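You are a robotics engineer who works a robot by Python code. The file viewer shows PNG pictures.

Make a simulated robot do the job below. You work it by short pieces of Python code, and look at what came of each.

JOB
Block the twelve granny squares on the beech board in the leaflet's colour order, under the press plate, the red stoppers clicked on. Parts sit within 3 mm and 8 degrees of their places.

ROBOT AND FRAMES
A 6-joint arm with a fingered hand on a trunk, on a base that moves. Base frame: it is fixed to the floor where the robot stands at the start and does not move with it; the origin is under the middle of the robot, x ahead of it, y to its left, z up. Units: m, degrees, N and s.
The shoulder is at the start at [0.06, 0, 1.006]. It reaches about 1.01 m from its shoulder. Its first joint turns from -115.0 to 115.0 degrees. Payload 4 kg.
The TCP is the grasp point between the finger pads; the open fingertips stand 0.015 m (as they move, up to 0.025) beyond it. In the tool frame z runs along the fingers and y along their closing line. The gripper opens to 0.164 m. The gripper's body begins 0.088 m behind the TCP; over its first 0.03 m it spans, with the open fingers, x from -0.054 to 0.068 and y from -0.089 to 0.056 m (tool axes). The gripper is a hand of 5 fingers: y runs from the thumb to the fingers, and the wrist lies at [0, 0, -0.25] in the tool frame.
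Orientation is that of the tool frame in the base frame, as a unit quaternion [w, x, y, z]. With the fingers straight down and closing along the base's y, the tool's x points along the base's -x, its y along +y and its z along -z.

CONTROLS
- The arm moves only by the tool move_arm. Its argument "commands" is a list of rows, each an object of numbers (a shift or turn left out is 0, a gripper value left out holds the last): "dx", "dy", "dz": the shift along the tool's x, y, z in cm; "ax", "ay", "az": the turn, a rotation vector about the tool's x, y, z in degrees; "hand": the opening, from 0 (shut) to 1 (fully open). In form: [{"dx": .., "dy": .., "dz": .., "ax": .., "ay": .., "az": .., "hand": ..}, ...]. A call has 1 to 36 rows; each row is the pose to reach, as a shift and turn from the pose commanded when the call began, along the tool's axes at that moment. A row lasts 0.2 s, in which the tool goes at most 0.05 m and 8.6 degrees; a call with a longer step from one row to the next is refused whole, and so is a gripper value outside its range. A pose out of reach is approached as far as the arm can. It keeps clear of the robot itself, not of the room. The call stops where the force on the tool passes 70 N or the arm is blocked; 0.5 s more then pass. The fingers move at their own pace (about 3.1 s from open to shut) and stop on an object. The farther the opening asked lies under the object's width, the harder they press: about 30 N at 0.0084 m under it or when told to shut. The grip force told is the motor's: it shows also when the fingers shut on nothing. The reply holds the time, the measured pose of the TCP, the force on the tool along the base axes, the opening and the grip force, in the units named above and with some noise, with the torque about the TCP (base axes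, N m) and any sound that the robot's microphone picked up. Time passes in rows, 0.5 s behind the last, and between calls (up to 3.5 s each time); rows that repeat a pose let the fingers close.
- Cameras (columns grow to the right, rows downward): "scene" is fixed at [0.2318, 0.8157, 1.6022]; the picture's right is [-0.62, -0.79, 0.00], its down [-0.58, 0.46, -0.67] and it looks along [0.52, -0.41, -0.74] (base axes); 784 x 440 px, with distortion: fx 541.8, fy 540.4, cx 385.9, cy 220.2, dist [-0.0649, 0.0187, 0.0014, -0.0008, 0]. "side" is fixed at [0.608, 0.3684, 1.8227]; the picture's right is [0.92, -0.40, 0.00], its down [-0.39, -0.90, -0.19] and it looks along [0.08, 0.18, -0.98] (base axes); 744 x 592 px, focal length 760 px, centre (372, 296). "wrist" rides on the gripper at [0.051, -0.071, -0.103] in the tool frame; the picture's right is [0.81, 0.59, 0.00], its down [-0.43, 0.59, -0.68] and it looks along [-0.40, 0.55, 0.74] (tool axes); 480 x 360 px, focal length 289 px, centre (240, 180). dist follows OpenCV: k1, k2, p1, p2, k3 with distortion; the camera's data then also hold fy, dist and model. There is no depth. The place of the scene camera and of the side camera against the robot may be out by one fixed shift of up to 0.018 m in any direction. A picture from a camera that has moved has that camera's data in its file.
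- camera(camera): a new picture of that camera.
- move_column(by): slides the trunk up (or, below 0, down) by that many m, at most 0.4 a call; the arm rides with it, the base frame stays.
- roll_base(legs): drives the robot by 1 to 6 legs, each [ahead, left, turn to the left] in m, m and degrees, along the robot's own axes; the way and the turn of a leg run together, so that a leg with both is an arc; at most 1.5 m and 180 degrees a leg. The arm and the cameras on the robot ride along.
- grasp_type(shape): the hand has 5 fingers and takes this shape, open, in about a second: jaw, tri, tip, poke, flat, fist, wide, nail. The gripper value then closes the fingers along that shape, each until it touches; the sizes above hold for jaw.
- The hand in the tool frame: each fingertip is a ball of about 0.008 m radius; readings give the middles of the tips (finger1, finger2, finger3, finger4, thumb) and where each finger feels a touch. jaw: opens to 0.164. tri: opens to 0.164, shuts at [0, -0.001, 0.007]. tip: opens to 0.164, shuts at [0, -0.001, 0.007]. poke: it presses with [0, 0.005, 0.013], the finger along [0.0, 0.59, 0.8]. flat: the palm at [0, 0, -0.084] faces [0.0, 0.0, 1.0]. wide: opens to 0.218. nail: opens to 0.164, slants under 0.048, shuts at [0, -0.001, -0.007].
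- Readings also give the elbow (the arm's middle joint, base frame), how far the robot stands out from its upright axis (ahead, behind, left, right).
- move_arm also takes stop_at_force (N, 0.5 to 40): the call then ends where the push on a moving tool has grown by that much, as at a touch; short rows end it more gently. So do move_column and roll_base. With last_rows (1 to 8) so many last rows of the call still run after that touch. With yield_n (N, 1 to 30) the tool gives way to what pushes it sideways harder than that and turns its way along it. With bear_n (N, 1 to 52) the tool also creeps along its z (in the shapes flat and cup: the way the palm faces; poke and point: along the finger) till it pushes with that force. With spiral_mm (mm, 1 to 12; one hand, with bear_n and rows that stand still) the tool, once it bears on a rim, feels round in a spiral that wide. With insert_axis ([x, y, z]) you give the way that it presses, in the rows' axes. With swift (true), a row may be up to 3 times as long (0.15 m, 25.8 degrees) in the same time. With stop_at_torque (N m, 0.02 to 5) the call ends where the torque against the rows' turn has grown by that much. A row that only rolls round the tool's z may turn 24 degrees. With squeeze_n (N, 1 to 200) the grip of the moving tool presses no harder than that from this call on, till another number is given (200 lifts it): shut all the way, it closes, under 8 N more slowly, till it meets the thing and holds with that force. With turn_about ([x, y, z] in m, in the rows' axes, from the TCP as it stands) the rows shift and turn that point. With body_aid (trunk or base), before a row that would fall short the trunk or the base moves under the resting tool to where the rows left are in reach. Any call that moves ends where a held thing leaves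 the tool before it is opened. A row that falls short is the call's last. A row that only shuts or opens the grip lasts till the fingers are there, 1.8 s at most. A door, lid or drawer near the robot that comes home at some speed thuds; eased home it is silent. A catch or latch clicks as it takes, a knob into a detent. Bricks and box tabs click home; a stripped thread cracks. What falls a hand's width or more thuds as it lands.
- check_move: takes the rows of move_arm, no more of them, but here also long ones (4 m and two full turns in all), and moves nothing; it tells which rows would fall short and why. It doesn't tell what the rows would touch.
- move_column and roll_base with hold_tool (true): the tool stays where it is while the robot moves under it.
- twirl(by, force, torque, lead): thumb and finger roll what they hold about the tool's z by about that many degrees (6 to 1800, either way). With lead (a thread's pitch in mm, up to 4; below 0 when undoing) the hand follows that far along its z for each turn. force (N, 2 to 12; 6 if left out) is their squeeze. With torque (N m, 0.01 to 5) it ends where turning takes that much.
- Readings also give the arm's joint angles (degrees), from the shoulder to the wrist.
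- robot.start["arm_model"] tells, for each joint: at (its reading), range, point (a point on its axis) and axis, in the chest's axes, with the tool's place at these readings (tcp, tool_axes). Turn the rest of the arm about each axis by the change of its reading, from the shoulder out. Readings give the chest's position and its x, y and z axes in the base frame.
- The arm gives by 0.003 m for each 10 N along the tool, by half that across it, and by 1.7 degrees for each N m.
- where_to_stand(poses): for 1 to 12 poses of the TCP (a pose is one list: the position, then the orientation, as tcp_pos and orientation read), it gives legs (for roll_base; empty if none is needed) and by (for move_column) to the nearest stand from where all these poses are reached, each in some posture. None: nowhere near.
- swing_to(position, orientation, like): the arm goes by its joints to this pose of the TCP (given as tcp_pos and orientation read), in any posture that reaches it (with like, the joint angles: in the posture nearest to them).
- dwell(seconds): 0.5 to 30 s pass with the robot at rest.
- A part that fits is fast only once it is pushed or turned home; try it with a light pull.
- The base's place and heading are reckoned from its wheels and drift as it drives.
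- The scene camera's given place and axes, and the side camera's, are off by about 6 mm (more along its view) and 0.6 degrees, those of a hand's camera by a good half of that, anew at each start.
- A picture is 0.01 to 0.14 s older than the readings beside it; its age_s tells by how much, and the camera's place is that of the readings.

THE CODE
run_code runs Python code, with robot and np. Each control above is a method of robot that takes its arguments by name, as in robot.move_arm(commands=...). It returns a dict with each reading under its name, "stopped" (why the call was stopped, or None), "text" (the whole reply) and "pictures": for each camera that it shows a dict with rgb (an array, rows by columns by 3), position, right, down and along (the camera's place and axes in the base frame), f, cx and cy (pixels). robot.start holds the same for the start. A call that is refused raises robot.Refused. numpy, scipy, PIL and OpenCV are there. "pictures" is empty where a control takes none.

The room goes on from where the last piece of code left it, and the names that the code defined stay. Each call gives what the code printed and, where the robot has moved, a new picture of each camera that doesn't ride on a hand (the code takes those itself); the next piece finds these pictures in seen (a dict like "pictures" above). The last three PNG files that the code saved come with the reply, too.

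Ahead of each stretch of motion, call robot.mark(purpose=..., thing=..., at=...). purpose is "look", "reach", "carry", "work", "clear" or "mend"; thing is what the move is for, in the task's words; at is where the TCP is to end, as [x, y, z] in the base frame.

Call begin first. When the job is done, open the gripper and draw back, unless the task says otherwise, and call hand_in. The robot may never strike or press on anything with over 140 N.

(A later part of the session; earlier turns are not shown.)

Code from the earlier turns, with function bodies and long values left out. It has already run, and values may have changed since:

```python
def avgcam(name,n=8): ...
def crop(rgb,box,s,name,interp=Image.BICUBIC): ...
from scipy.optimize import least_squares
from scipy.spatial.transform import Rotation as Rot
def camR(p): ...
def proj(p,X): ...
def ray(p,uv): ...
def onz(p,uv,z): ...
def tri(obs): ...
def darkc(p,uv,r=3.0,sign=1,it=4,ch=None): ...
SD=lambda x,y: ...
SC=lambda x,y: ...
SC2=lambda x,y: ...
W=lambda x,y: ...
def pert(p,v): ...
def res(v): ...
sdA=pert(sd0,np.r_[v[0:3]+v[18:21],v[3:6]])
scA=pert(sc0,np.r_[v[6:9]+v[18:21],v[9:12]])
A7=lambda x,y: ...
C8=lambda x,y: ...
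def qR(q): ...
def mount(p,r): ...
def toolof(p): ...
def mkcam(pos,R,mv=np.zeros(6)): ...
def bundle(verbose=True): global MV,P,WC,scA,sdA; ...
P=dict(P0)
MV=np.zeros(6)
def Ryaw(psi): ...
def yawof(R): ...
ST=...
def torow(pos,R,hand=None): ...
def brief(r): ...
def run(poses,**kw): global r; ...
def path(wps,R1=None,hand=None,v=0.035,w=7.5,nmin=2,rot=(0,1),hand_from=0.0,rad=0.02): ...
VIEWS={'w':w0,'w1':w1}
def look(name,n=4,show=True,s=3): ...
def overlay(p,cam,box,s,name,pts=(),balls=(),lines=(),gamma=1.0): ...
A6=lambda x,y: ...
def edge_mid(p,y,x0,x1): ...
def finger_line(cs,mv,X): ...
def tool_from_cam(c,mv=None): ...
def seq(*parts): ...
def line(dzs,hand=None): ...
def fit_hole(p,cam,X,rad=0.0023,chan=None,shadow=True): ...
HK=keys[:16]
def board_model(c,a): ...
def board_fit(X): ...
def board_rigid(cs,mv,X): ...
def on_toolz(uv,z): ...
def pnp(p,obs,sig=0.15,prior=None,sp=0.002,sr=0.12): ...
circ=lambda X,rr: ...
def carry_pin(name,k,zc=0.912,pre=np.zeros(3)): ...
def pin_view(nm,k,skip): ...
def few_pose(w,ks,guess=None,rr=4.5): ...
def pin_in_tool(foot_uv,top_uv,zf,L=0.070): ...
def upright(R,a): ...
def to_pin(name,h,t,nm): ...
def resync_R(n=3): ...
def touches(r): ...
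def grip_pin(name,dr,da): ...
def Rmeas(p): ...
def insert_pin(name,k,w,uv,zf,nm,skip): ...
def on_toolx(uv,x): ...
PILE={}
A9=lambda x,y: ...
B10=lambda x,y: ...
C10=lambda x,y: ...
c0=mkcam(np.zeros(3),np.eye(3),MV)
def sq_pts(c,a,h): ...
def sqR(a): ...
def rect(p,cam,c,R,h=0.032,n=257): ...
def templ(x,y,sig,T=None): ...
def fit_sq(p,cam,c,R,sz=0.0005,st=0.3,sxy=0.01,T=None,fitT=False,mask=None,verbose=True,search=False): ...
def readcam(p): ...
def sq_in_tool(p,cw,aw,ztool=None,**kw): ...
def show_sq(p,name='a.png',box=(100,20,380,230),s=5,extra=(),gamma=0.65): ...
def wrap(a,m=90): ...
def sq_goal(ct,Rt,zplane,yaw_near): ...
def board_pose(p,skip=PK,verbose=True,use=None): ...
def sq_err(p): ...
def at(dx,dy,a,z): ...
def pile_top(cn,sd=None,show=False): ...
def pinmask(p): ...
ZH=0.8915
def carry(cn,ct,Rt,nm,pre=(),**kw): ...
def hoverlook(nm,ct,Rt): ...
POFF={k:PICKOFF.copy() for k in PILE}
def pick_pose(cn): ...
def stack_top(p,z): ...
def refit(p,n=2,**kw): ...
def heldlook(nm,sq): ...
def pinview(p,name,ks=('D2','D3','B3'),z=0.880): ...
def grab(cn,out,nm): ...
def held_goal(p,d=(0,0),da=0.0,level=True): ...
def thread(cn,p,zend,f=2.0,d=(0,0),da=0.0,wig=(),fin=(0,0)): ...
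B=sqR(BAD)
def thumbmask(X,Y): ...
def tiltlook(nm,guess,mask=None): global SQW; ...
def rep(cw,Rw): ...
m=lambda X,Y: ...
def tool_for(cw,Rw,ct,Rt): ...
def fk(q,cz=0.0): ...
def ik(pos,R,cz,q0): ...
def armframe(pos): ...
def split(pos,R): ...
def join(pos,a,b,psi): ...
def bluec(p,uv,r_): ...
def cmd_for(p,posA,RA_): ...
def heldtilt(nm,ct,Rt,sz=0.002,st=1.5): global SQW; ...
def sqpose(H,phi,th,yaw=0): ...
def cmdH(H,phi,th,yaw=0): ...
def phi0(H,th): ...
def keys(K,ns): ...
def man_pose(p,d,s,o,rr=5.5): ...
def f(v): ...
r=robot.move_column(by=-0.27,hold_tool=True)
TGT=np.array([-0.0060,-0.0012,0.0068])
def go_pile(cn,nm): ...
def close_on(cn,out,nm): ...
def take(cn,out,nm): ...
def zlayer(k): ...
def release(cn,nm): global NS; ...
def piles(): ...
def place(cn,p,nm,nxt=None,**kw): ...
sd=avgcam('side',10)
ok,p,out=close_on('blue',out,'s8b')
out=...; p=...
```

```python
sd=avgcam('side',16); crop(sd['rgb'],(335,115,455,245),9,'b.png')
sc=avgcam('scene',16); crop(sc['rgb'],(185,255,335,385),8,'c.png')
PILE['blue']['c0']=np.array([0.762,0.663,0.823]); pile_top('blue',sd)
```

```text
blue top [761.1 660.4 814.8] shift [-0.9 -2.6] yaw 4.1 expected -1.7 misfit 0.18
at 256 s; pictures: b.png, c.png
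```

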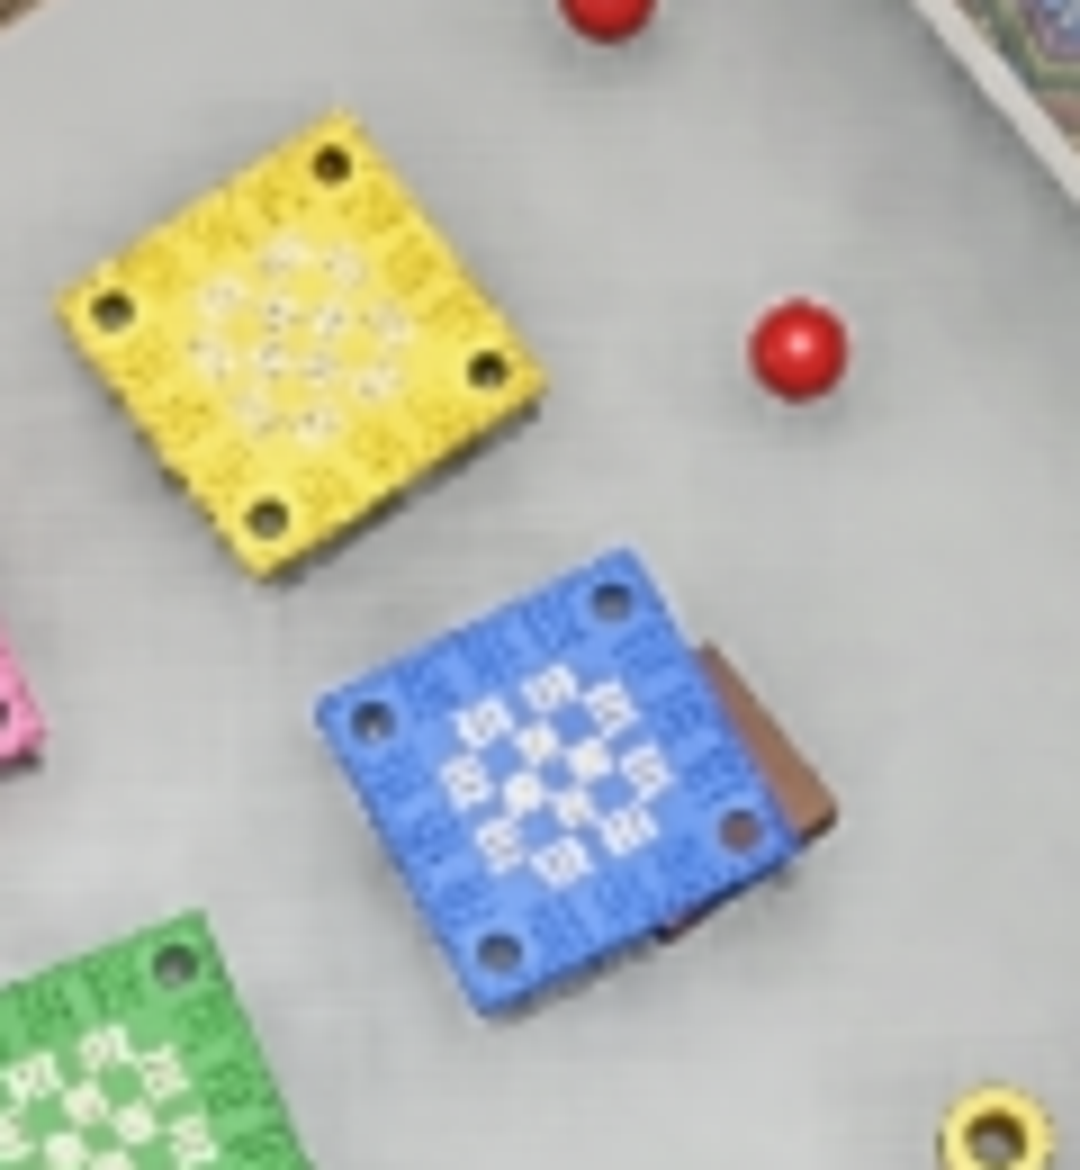

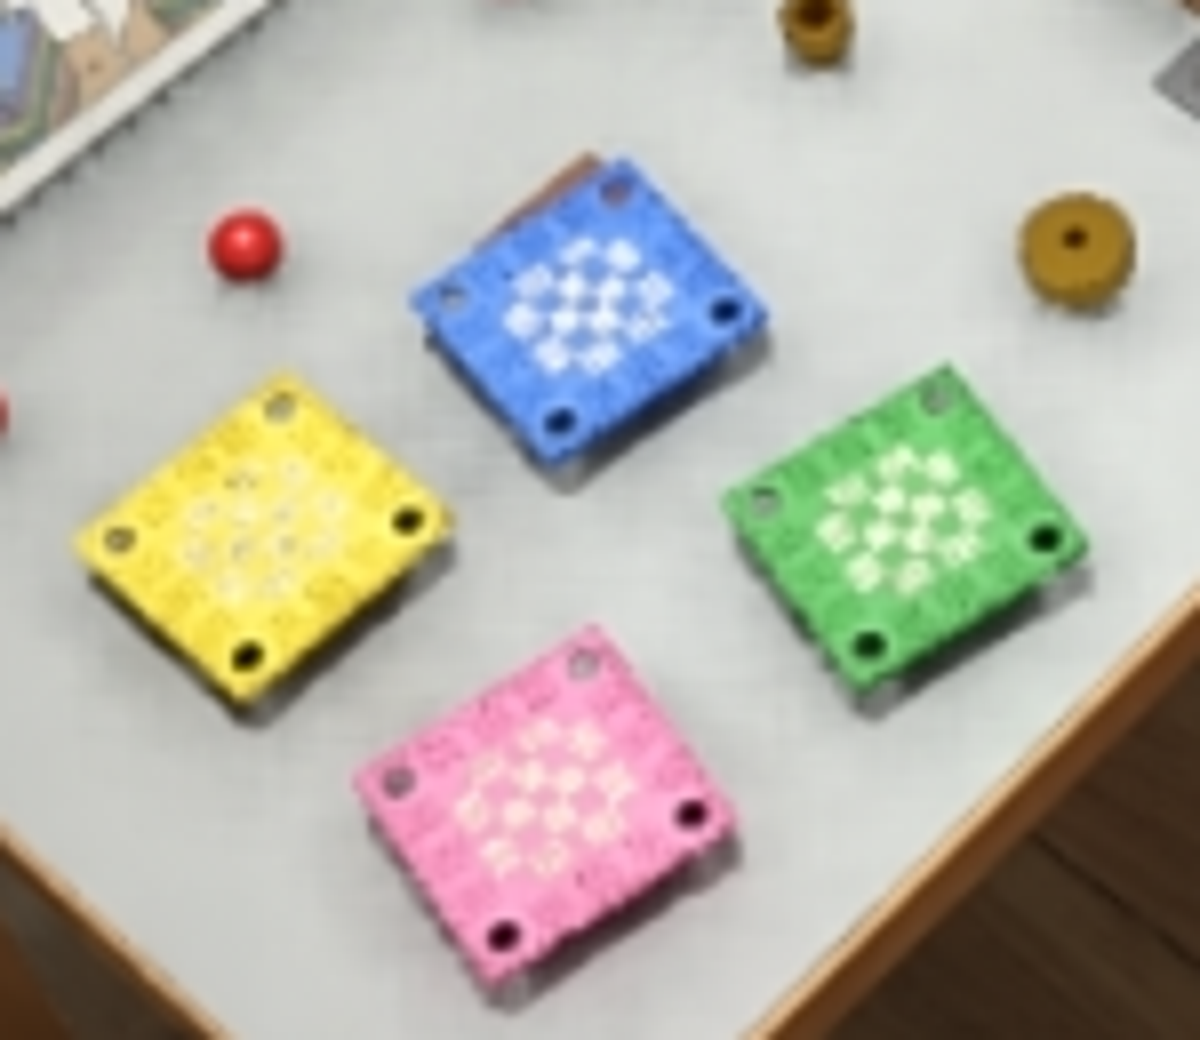

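```python
for uv,z in (([712,643],0.8115),([838,810],0.8115),([670,943],0.8115),([670,943],0.799)):
    X=onz(sdA,np.array(uv)/9+[335,115],z); print(uv,z,np.round(X,4),np.round(B.T@(X-np.array([0.7725,0.6563,0]))*1e3,1))
print(tri([(sdA,np.array([838,810])/9+[335,115]),(scA,np.array([590,152])/8+[185,255])]))
for nm,u1,u2 in (('A',[610,599],[452,294]),('B',[740,830],[618,187]),('C',[499,952],[725,311]),('D',[371,720],[560,420])):
    a=darkc(sd,np.array(u1)/9+[335,115],r=2.6,ch=[0,0,1]); b=darkc(sc,np.array(u2)/8+[185,255],r=2.2,ch=[0,0,1]); print(nm,tri([(sdA,a),(scA,b)]))
for nm,u1,u2 in (('yA',[331,163],[120,540]),('yB',[487,369],[280,405]),('yC',[268,517],[407,520]),('yD',[111,310],[247,656])):
    a=darkc(sd,np.array(u1)/9+[335,115],r=2.6,ch=[1,0,0]); b=darkc(sc,np.array(u2)/8+[185,255],r=2.2,ch=[1,0,0]); print(nm,tri([(sdA,a),(scA,b)]))
crop(VIEWS['s4m5']['rgb'],(360,0,480,120),8,'b.png')
```

```text
[712, 643] 0.8115 [0.7926 0.6716 0.8115] [ 23.   10.5 811.5]
[838, 810] 0.8115 [0.7993 0.6391 0.8115] [ 22.3 -22.7 811.5]
[670, 943] 0.8115 [0.7668 0.63   0.8115] [-11.4 -24.3 811.5]
[670, 943] 0.799 [0.7689 0.6333 0.799 ] [ -8.7 -21.6 799. ]
(array([0.79958625, 0.63947049, 0.81055749]), [array([ 0. , -0.1]), array([0.1, 0. ])])
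A (array([0.78072991, 0.68313294, 0.81637437]), [array([ 0.1, -0.4]), array([0.3, 0.1])])
B (array([0.78359343, 0.64125948, 0.81504699]), [array([ 0. , -0.1]), array([0.1, 0. ])])
C (array([0.7417635 , 0.63840429, 0.81464959]), [array([-0.,  0.]), array([-0., -0.])])
D (array([0.73878003, 0.6805158 , 0.81467885]), [array([-0.,  0.]), array([-0., -0.])])
yA (array([0.76988329, 0.76669772, 0.81429117]), [array([ 0., -0.]), array([0., 0.])])
yB (array([0.77830717, 0.72543494, 0.81538392]), [array([ 0. , -0.1]), array([0.1, 0. ])])
yC (array([0.73740311, 0.71722663, 0.81408487]), [array([ 0. , -0.1]), array([0., 0.])])
yD (array([0.72873364, 0.75830577, 0.81444469]), [array([ 0., -0.]), array([0., 0.])])
at 256 s; pictures: b.png
```

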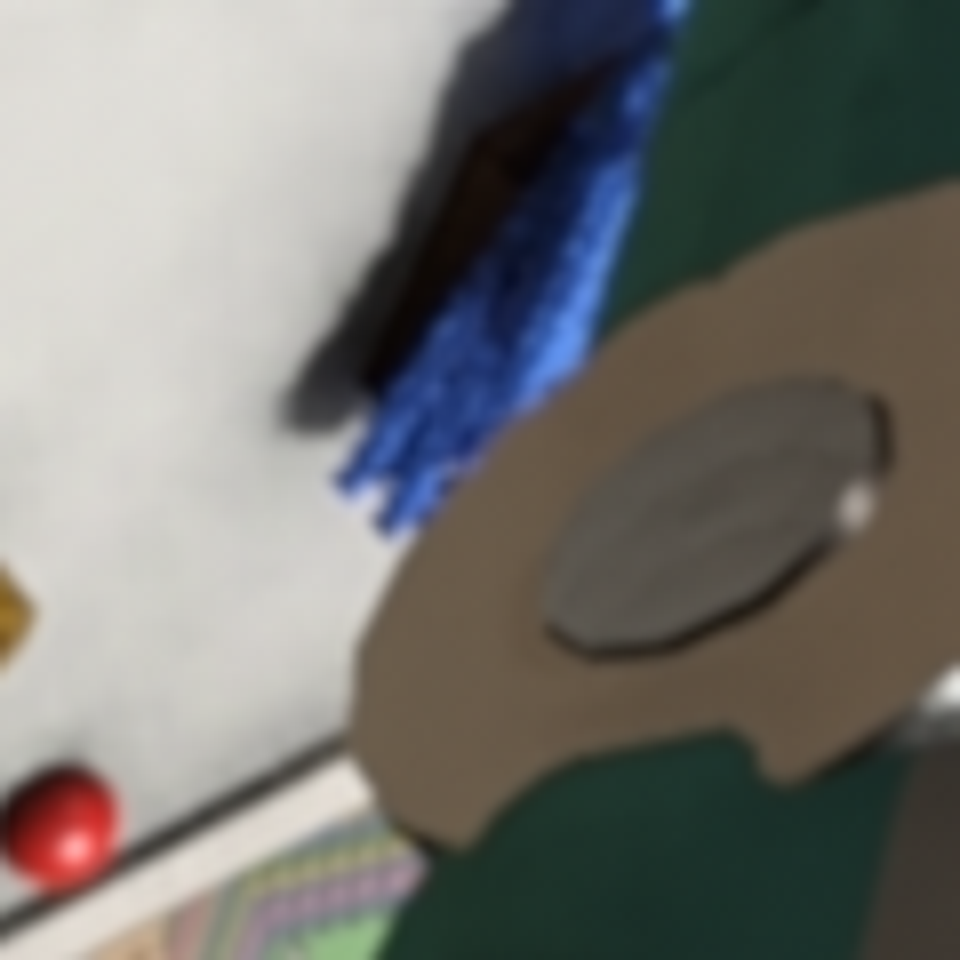

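```python
MODE={k:dict(rel=18,sq=np.array([-0.0060,-0.0009,0]),hand=0.42) for k in PILE}
MODE['pink']=dict(rel=-18,sq=np.array([0.0052,-0.0002,0]),hand=0.42)
def pick_pose(cn):
    q=PILE[cn]; R=Ryaw(q['a']+MODE[cn]['rel']); return q['c']-R@MODE[cn]['sq']+POFF[cn],R
def go_pile(cn,nm):
    global TGT
    g,R=pick_pose(cn); p0=ST['pos'].copy(); h=MODE[cn]['hand']; TGT=MODE[cn]['sq']+[0,-0.0003,0.0068]
    robot.mark(purpose='reach',thing=cn+' granny square',at=[float(x) for x in g])
    w=[np.r_[p0[:2],0.924]]
    ps=seq(lambda:path(w+[np.r_[g[:2],0.885],g+[0,0,0.012]],R,h,v=0.042,rot=(0.25,0.85),hand_from=0.25),lambda:line([-0.007,-0.0105,-0.012]))
    run(ps); p=look(nm,show=False); q=PILE[cn]
    out=sq_in_tool(p,q['c']-[0,0,0.002],q['a'],sz=0.002); show_sq(p,'a.png',box=(100,40,360,260),s=4); return p,out
POFF['pink']=np.array([0.0012,0.0014,0.0036])
ok,p,out=place('blue',p,'s8','pink')
```

```text
t 259.6 pos [0.7472, 0.4577, 0.856] err [-0.4 -1.   0.5] [-0.04  0.16  0.29] F [-0.2, 0.5, 0.7] T [0.01, 0.02, 0.01] w 0.0539 ff 6.2 stop None
   > touch: [-, [0.0147, 0.0251, 0.0065], [-0.0185, 0.0233, 0.0069], -, [-0.002, -0.0294, 0.0058]]
   > joints allow a turn about the tool's z of: [170.0, -170.0]
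s8d cam-derived tool - cmd mm [ 0.   -2.88  0.23] deg [-0.17  0.14  0.31]
square in tool [-6.24 -2.87  5.15] world [748.2 450.  850.7] yaw 13.36 hand-sq 18.34 lean [-0.12  0.17] misfit 0.22
square - pins: mm [-1.03 -0.31 31.3 ] deg 0.5
green top [673.9 635.7 814.8] shift [-0.2 -1. ] yaw -1.0 expected -1.6 misfit 0.21
pink top [663.8 725.7 814.8] shift [-2.3 -0.3] yaw 0.3 expected 0.5 misfit 0.22
yellow top [753.4 741.4 814.8] shift [-0.3 -1. ] yaw 11.6 expected 11.1 misfit 0.25
blue top [761.1 660.4 814.8] shift [-0.9 -2.6] yaw 4.1 expected -1.7 misfit 0.19
t 261.4 pos [0.7473, 0.4577, 0.8561] err [-0.3 -1.   0.6] [-0.04  0.16  0.29] F [0.7, -0.2, 0.3] T [-0.03, -0.04, 0.0] w 0.0687 ff 0.1 stop None
   > mean force: [-0.02, -0.23, -0.09]
   > joints allow a turn about the tool's z of: [170.0, -170.0]
s8e cam-derived tool - cmd mm [-0.02 -2.9   0.32] deg [-0.18  0.16  0.31]
square in tool [-6.63 -2.83  6.39] world [748.5 449.6 849.6] yaw 13.23 hand-sq 18.47 lean [-0.04 -0.01] misfit 0.21
layer 8 plane above board mm 30.1 off 0.1 tilt 0.0
t 265.4 pos [0.6627, 0.7195, 0.82] err [-0.9 -2.6  1.6] [-0.09 -0.07  0.17] F [0.4, -0.3, -0.1] T [-0.02, 0.02, 0.02] w 0.0686 ff 0.0 stop None
   > joints allow a turn about the tool's z of: [90.0, -250.0]
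s9a cam-derived tool - cmd mm [ 0.59 -2.75  0.71] deg [-0.11  0.13  0.2 ]
square in tool [ 5.56 -1.1   6.47] world [664.1 725.1 813.1] yaw 0.44 hand-sq -17.99 lean [0.07 0.08] misfit 0.36
at 265 s; pictures: scene, side, b.png, a.png
```

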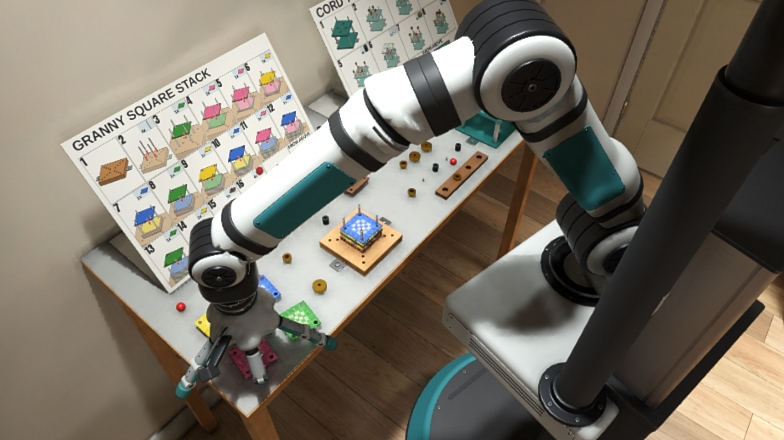

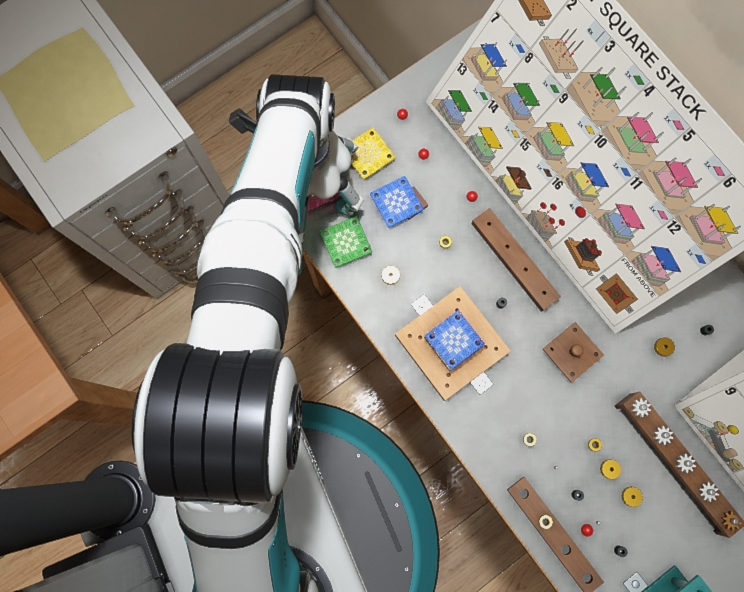

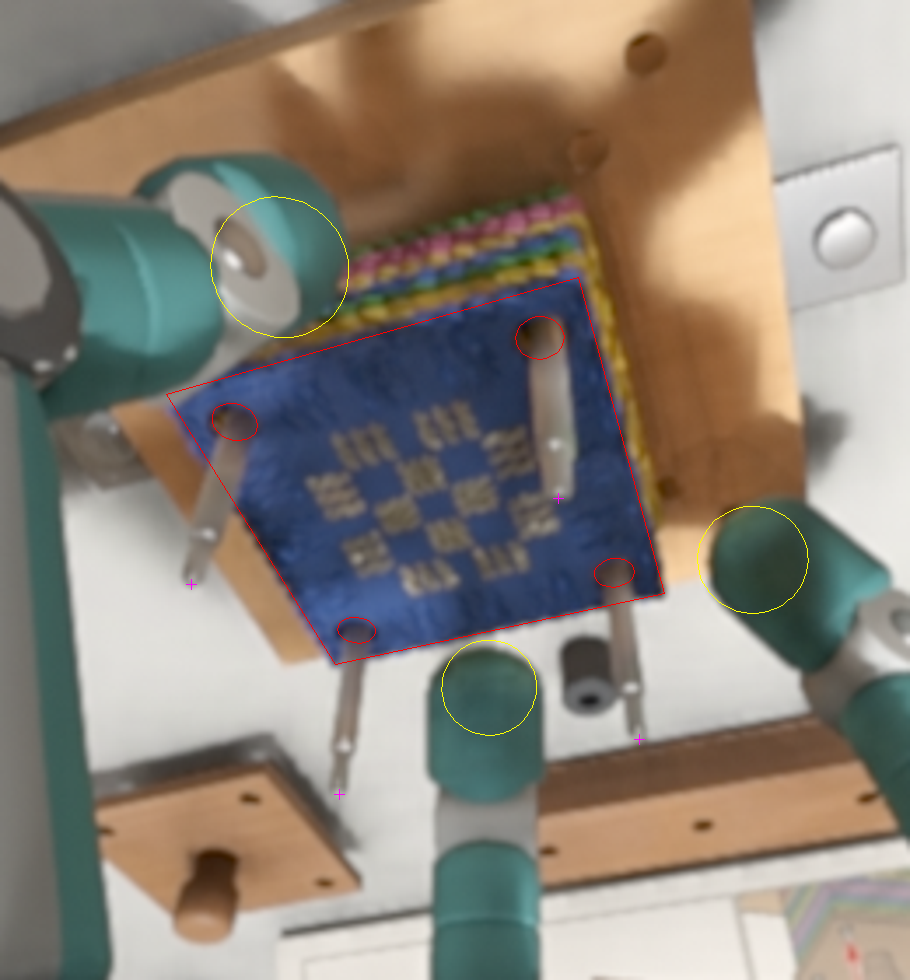

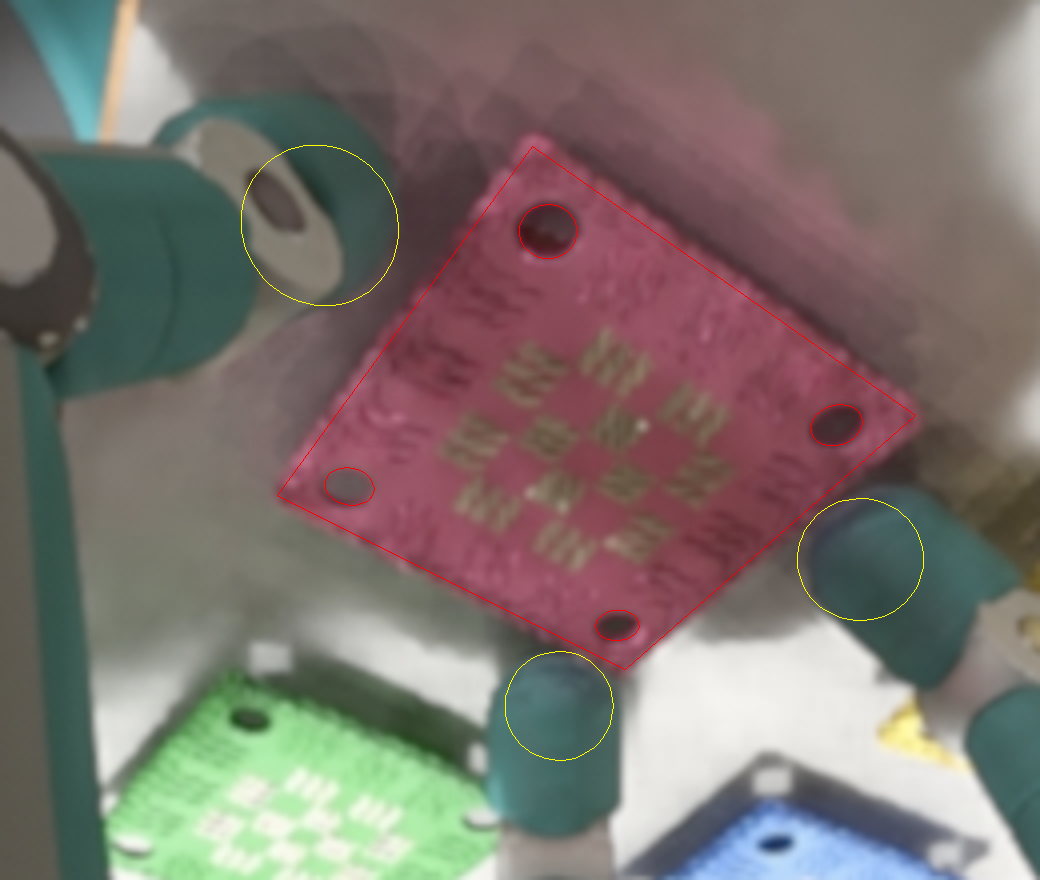

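```python
ok,p,out=close_on('pink',out,'s9b')
print(yawof(sq_goal(out[0],out[1],ZH,31)[1]))
if ok: p,out=take('pink',out,'s9c')
```

```text
t 266.7 pos [0.6625, 0.7195, 0.8201] err [-1.1 -2.6  1.7] [-0.09 -0.07  0.17] F [0.6, 0.7, -0.6] T [0.0, -0.01, 0.04] w 0.0531 ff 6.0 stop None
   > mean force: [0.27, -0.02, 0.22]
   > touch: [-, [0.0189, 0.027, 0.0063], [-0.0148, 0.0242, 0.0062], -, [0.0024, -0.0269, 0.0066]]
   > joints allow a turn about the tool's z of: [90.0, -250.0]
s9b cam-derived tool - cmd mm [ 0.42 -2.72  0.81] deg [-0.1   0.11  0.2 ]
square in tool [7.06 1.51 5.92] world [666.8 725.7 813.7] yaw 2.93 hand-sq -20.48 lean [ 0.9  -0.47] misfit 0.37
hold ok True 3
-7.623940033186514
t 270.4 pos [0.7474, 0.4435, 0.8968] err [ 1.1 -1.5  0.4] [ 0.08 -0.09  0.24] F [-0.7, 1.3, -0.1] T [0.01, 0.01, 0.01] w 0.0514 ff 5.9 stop None
   > touch: [-, [0.0206, 0.0258, 0.0072], [-0.0141, 0.0244, 0.0066], -, [0.002, -0.027, 0.0062]]
   > joints allow a turn about the tool's z of: [130.0, -210.0]
s9c cam-derived tool - cmd mm [ 0.08 -2.01  1.17] deg [-0.01  0.1   0.26]
square in tool [7.36 1.43 6.73] world [749.3 450.3 890.5] yaw 14.55 hand-sq -21.93 lean [ 0.96 -1.18] misfit 0.32
too few holes
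square - pins: mm [-0.34 -0.53 70.94] deg 1.7
square in tool [7.48 1.23 6.45] world [749.1 450.5 890.8] yaw 14.53 hand-sq -21.91 lean [ 1.35 -1.41] misfit 0.32
square - pins: mm [-0.51 -0.38 71.22] deg 1.68
at 270 s; pictures: scene, side, b.png, a.png
```

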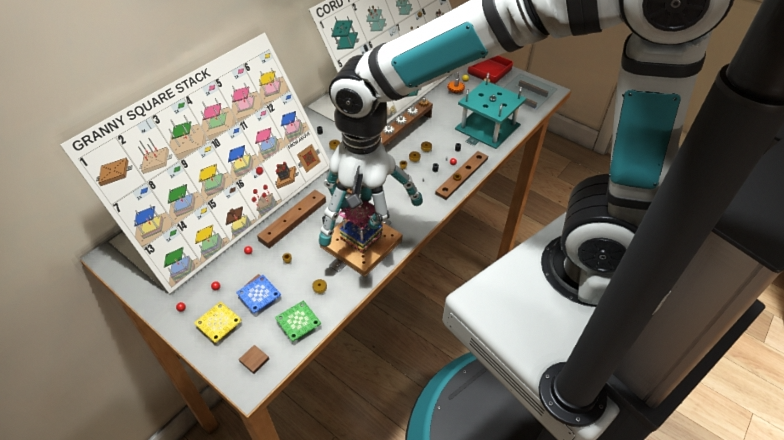

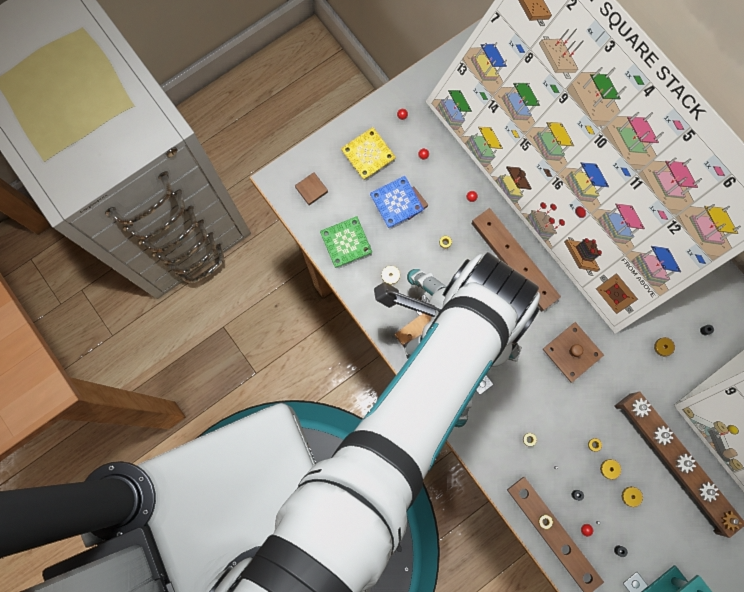

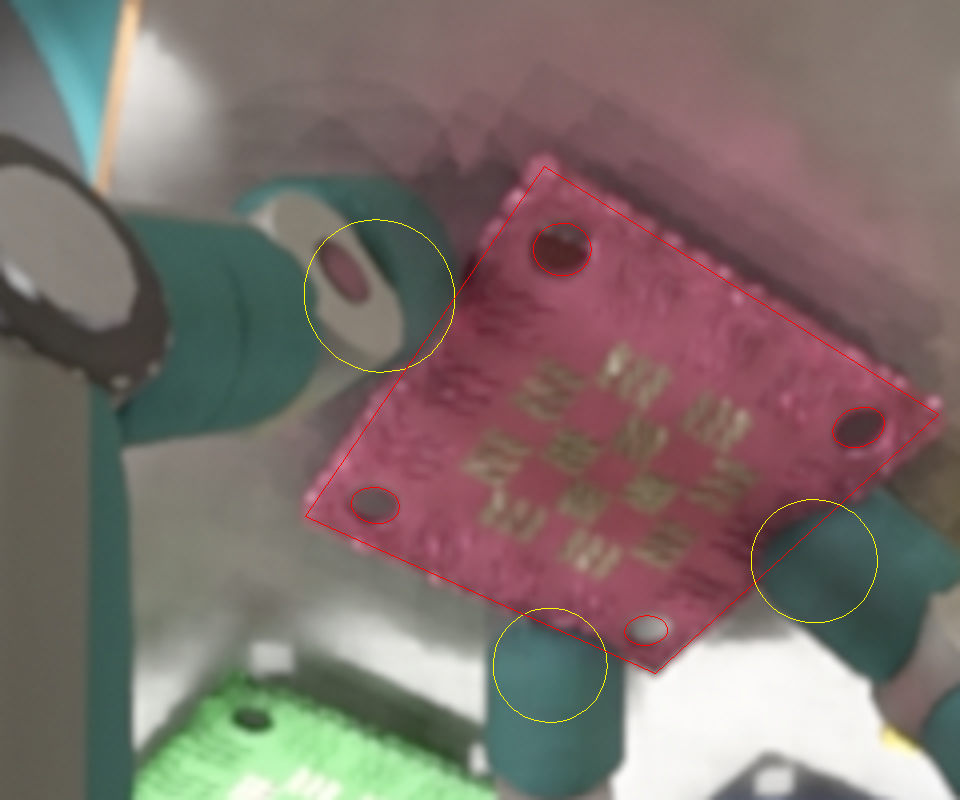

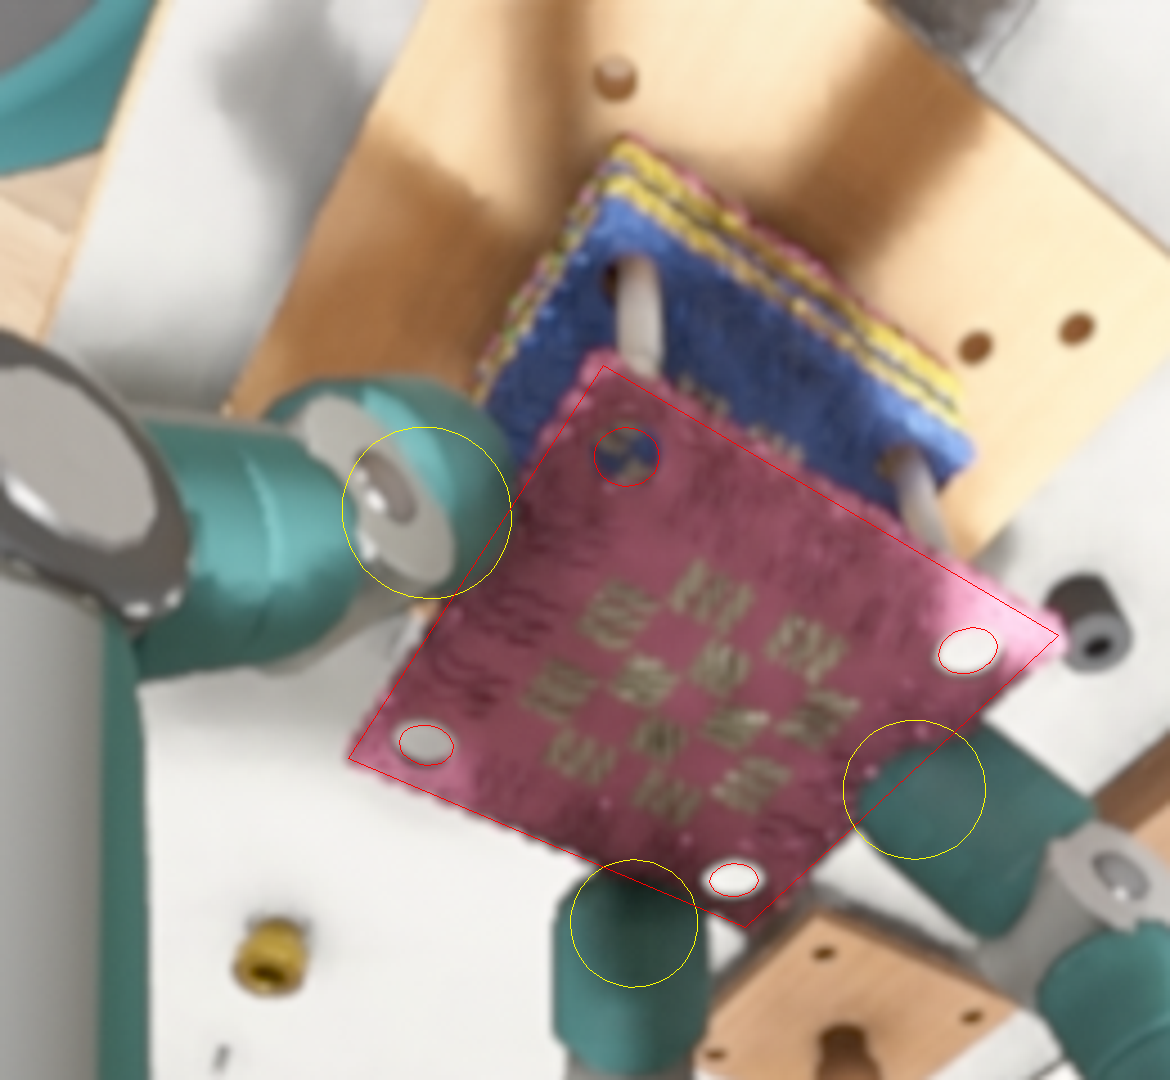

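```python
print(r['fingertips'])
def hole_pose(p,ks,verbose=True):
    pos,R=p['read']
    for it in range(3):
        c=mkcam(pos,R,MV); obs=[]
        for k in ks:
            rgb=p['rgb'].astype(float)+1; q=dict(rgb=np.repeat((200*rgb[...,2]/rgb[...,0])[...,None],3,2)) if k[0]=='D' else p
            o=fit_hole(p,c,P[k],chan=[0,0.3,0.7]); obs.append((P[k],o[0]))
        pos,R,e=pnp(p,obs,prior=p['read'],sig=0.25,sp=0.001,sr=0.08)
    p['fit']=(pos,R); p['cam']=mkcam(pos,R,MV); print('-cmd',np.round((pos-p['st']['pos'])*1e3,2),'-read',np.round((pos-p['read'][0])*1e3,2),np.round(e,2).tolist())
hole_pose(p,['A2','A3','D2']); sq_err(p)
ct,Rt=p['sq']; L4=np.array([[x*.021,y*.021,0] for x,y in((1,1),(1,-1),(-1,-1),(-1,1))])
uv0=proj(c0,ct+L4@Rt.T)
g=dict(rgb=np.repeat((100*p['rgb'][...,1]/(p['rgb'][...,0]+1))[...,None],3,2))
uv=np.array([darkc(g,u,r=8.5,sign=-1) for u in uv0]); print(np.round(uv-uv0,2))
def f(v):
    R=Rot.from_rotvec(v[3:]).as_matrix()@Rt; return ((proj(c0,v[:3]+L4@R.T)-uv)*np.array([[1],[1],[1],[0.5]])).ravel()
s=least_squares(f,np.r_[ct,0,0,0],x_scale=1e-3); print(np.round(s.fun,2),np.round(s.x[:3]*1e3,2),np.round(np.degrees(s.x[3:]),2))
pos,R=p['fit']; rep(pos+R@s.x[:3],R@Rot.from_rotvec(s.x[3:]).as_matrix()@Rt); rep(pos+R@ct,R@Rt)
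overlay(p,p['cam'],(180,0,380,130),7,'b.png',pts=[P[k] for k in HK])
```

```text
[[0.089, -0.0297, 0.0051], [0.0209, 0.0278, 0.0071], [-0.018, 0.0266, 0.0063], [-0.0888, -0.0294, 0.0048], [0.0, -0.0322, 0.0062]]
-cmd [-0.67 -2.18  2.03] -read [-1.25 -0.44  1.26] [[0.12, 0.17], [-0.14, 0.19], [-0.02, -0.4]]
square - pins: mm [-1.41 -0.22 72.6 ] deg 1.62
[[ 0.7  -0.32]
 [-0.3   0.06]
 [-0.53 -0.89]
 [ 0.28 -1.22]]
[-0.05  0.07  0.07 -0.05 -0.04  0.04  0.04 -0.11] [8.   0.45 5.67] [-0.24  0.04  0.38]
centre [-2.   0.9 73.4] normal [ 0.013 -0.029  1.   ] x [ 1.     0.022 -0.012] tilt 1.8 {'A': [18.6, 22.3, 73.7], 'B': [19.5, -19.7, 72.5], 'C': [-22.5, -20.6, 73.0], 'D': [-23.4, 21.4, 74.2]}
centre [-1.4  0.1 72.6] normal [ 0.017 -0.029  0.999] x [ 0.999  0.028 -0.016] tilt 2.0 {'A': [19.0, 21.7, 72.9], 'B': [20.1, -20.3, 71.6], 'C': [-21.8, -21.5, 72.3], 'D': [-23.0, 20.5, 73.6]}
at 270 s; pictures: b.png
```

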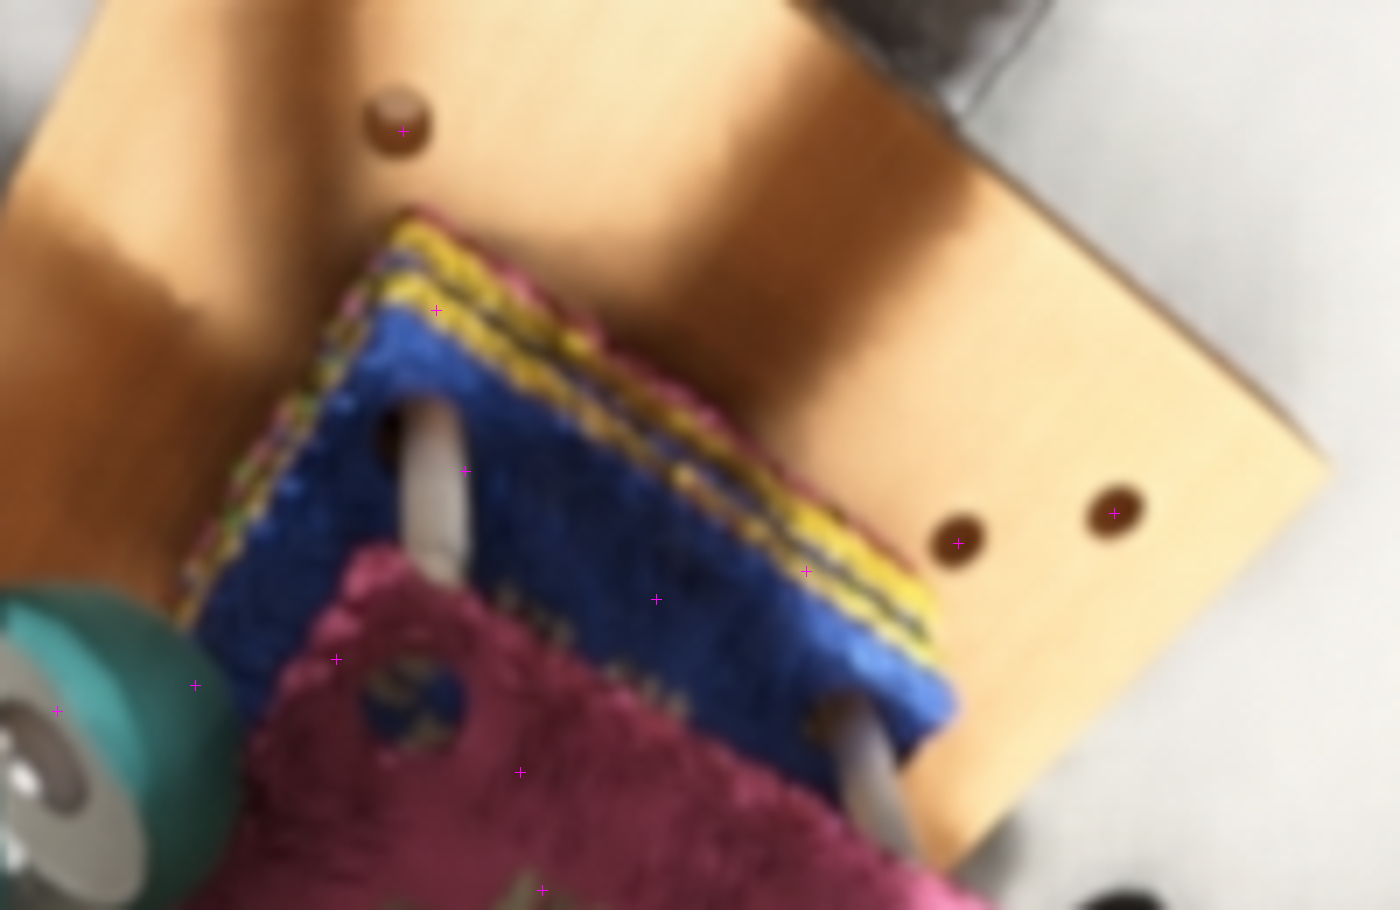

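```python
c=p['cam']
obs=[(P[k],fit_hole(p,c,P[k],chan=[0,0.3,0.7])[0]) for k in ('A2','A3')]+[(P['D2'],np.array([398.5,123])/7+[180,0])]
pos,R,e=pnp(p,obs,prior=p['read'],sig=0.2,sp=0.001,sr=0.08); print('-cmd',np.round((pos-p['st']['pos'])*1e3,2),np.round(e,2).tolist())
c=mkcam(pos,R,MV)
for k in ('plA','plB','plC','plD'):
    uv=proj(c,P[k])[0]
    if 5<uv[0]<475 and 5<uv[1]<355: o=darkc(p,uv,r=3.5); print(k,np.round(uv,1),np.round(o-uv,2))
# the same check in an earlier, well fitted view
q=VIEWS['s8c']
for k in ('plA','plB','plC','plD'):
    uv=proj(q['cam'],P[k])[0]; o=darkc(q,uv,r=3.5); print(' s8c',k,np.round(uv,1),np.round(o-uv,2))
p['fit']=(pos,R); p['cam']=c; sq_err(p); rep(pos+R@s.x[:3],R@Rot.from_rotvec(s.x[3:]).as_matrix()@Rt); rep(pos+R@ct,R@Rt)
overlay(p,c,(200,30,340,140),10,'b.png',lines=[[P[k],np.r_[P[k][:2],0.880]] for k in ('A1','D1')],gamma=0.7)
```

```text
-cmd [ 0.39 -2.4   0.46] [[0.05, -0.06], [-0.01, -0.05], [-0.05, 0.1]]
plA [315.9 226.1] [ 0.23 -0.02]
plB [290.2 247.1] [-0.09  0.43]
plC [258.9 234.4] [-0.42 -0.26]
plD [283.1 211.8] [0.1  0.19]
 s8c plA [196.4 236.5] [0.21 0.15]
 s8c plB [161.3 244.8] [ 0.32 -6.39]
 s8c plC [140.3 221.1] [-0.04  0.14]
 s8c plD [177.9 211.6] [0.06 0.36]
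square - pins: mm [-0.37 -0.44 71.03] deg 1.71
centre [-1.   0.4 71.8] normal [ 0.013 -0.028  1.   ] x [ 1.     0.023 -0.013] tilt 1.8 {'A': [19.5, 21.9, 72.1], 'B': [20.5, -20.1, 70.9], 'C': [-21.5, -21.1, 71.5], 'D': [-22.5, 20.9, 72.7]}
centre [-0.5 -0.3 71. ] normal [ 0.018 -0.029  0.999] x [ 0.999  0.03  -0.017] tilt 2.0 {'A': [19.9, 21.3, 71.3], 'B': [21.2, -20.7, 70.0], 'C': [-20.8, -22.0, 70.8], 'D': [-22.1, 20.0, 72.0]}
at 270 s; pictures: b.png
```

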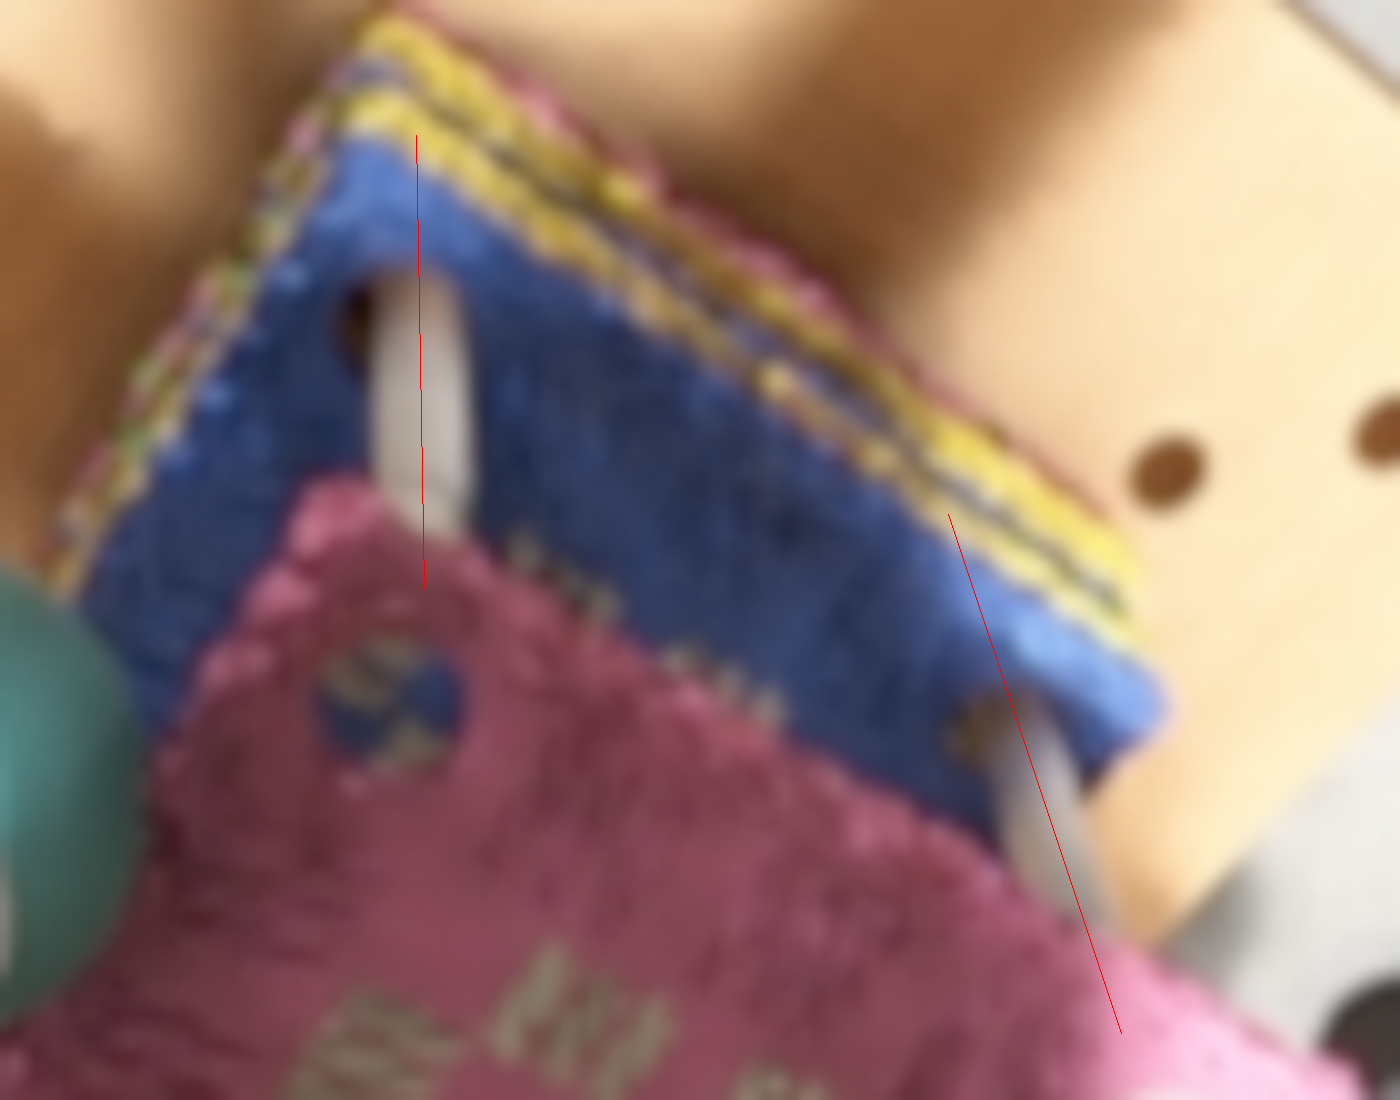

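```python
p['sq']=((ct+s.x[:3])/2,Rot.from_rotvec(s.x[3:]/2).as_matrix()@Rt); sq_err(p)
ok,pr,_=place('pink',p,'s9')
```

```text
square - pins: mm [-0.72 -0.13 71.41] deg 1.52
t 273.7 pos [0.7463, 0.4436, 0.8604] err [-0.4 -1.2  0.4] [ 0.19 -0.16  0.54] F [0.4, -0.1, -0.5] T [0.0, 0.02, -0.01] w 0.0524 ff 5.8 stop None
   > touch: [-, [0.02, 0.0259, 0.006], [-0.0142, 0.024, 0.0059], -, [0.0021, -0.0273, 0.0058]]
   > joints allow a turn about the tool's z of: [130.0, -210.0]
s9d cam-derived tool - cmd mm [ 0.71 -2.25 -0.36] deg [ 0.14 -0.12  0.54]
square in tool [7.32 0.87 6.14] world [749.  450.  853.7] yaw 12.85 hand-sq -21.43 lean [-0.05 -0.07] misfit 0.3
square - pins: mm [-0.26 -0.24 34.34] deg -0.01
green top [673.9 635.7 814.8] shift [-0.2 -1. ] yaw -1.1 expected -1.6 misfit 0.21
yellow top [753.4 741.4 814.8] shift [-0.3 -1. ] yaw 11.5 expected 11.1 misfit 0.25
blue top [761.1 660.4 814.8] shift [-0.9 -2.6] yaw 4.2 expected -1.7 misfit 0.19
t 275.3 pos [0.7462, 0.4435, 0.8605] err [-0.5 -1.3  0.5] [ 0.19 -0.16  0.54] F [0.1, 0.0, 0.5] T [-0.03, -0.02, 0.0] w 0.068 ff 0.1 stop None
   > mean force: [-0.03, 0.22, 0.03]
   > joints allow a turn about the tool's z of: [130.0, -210.0]
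s9e cam-derived tool - cmd mm [ 0.63 -2.34 -0.26] deg [ 0.15 -0.13  0.54]
square in tool [7.81 0.78 7.38] world [748.9 450.4 852.6] yaw 12.61 hand-sq -21.19 lean [-0.01  0.07] misfit 0.3
layer 9 plane above board mm 33.2 off -0.8 tilt 0.1
at 275 s; pictures: scene, side, a.png, b.png
```

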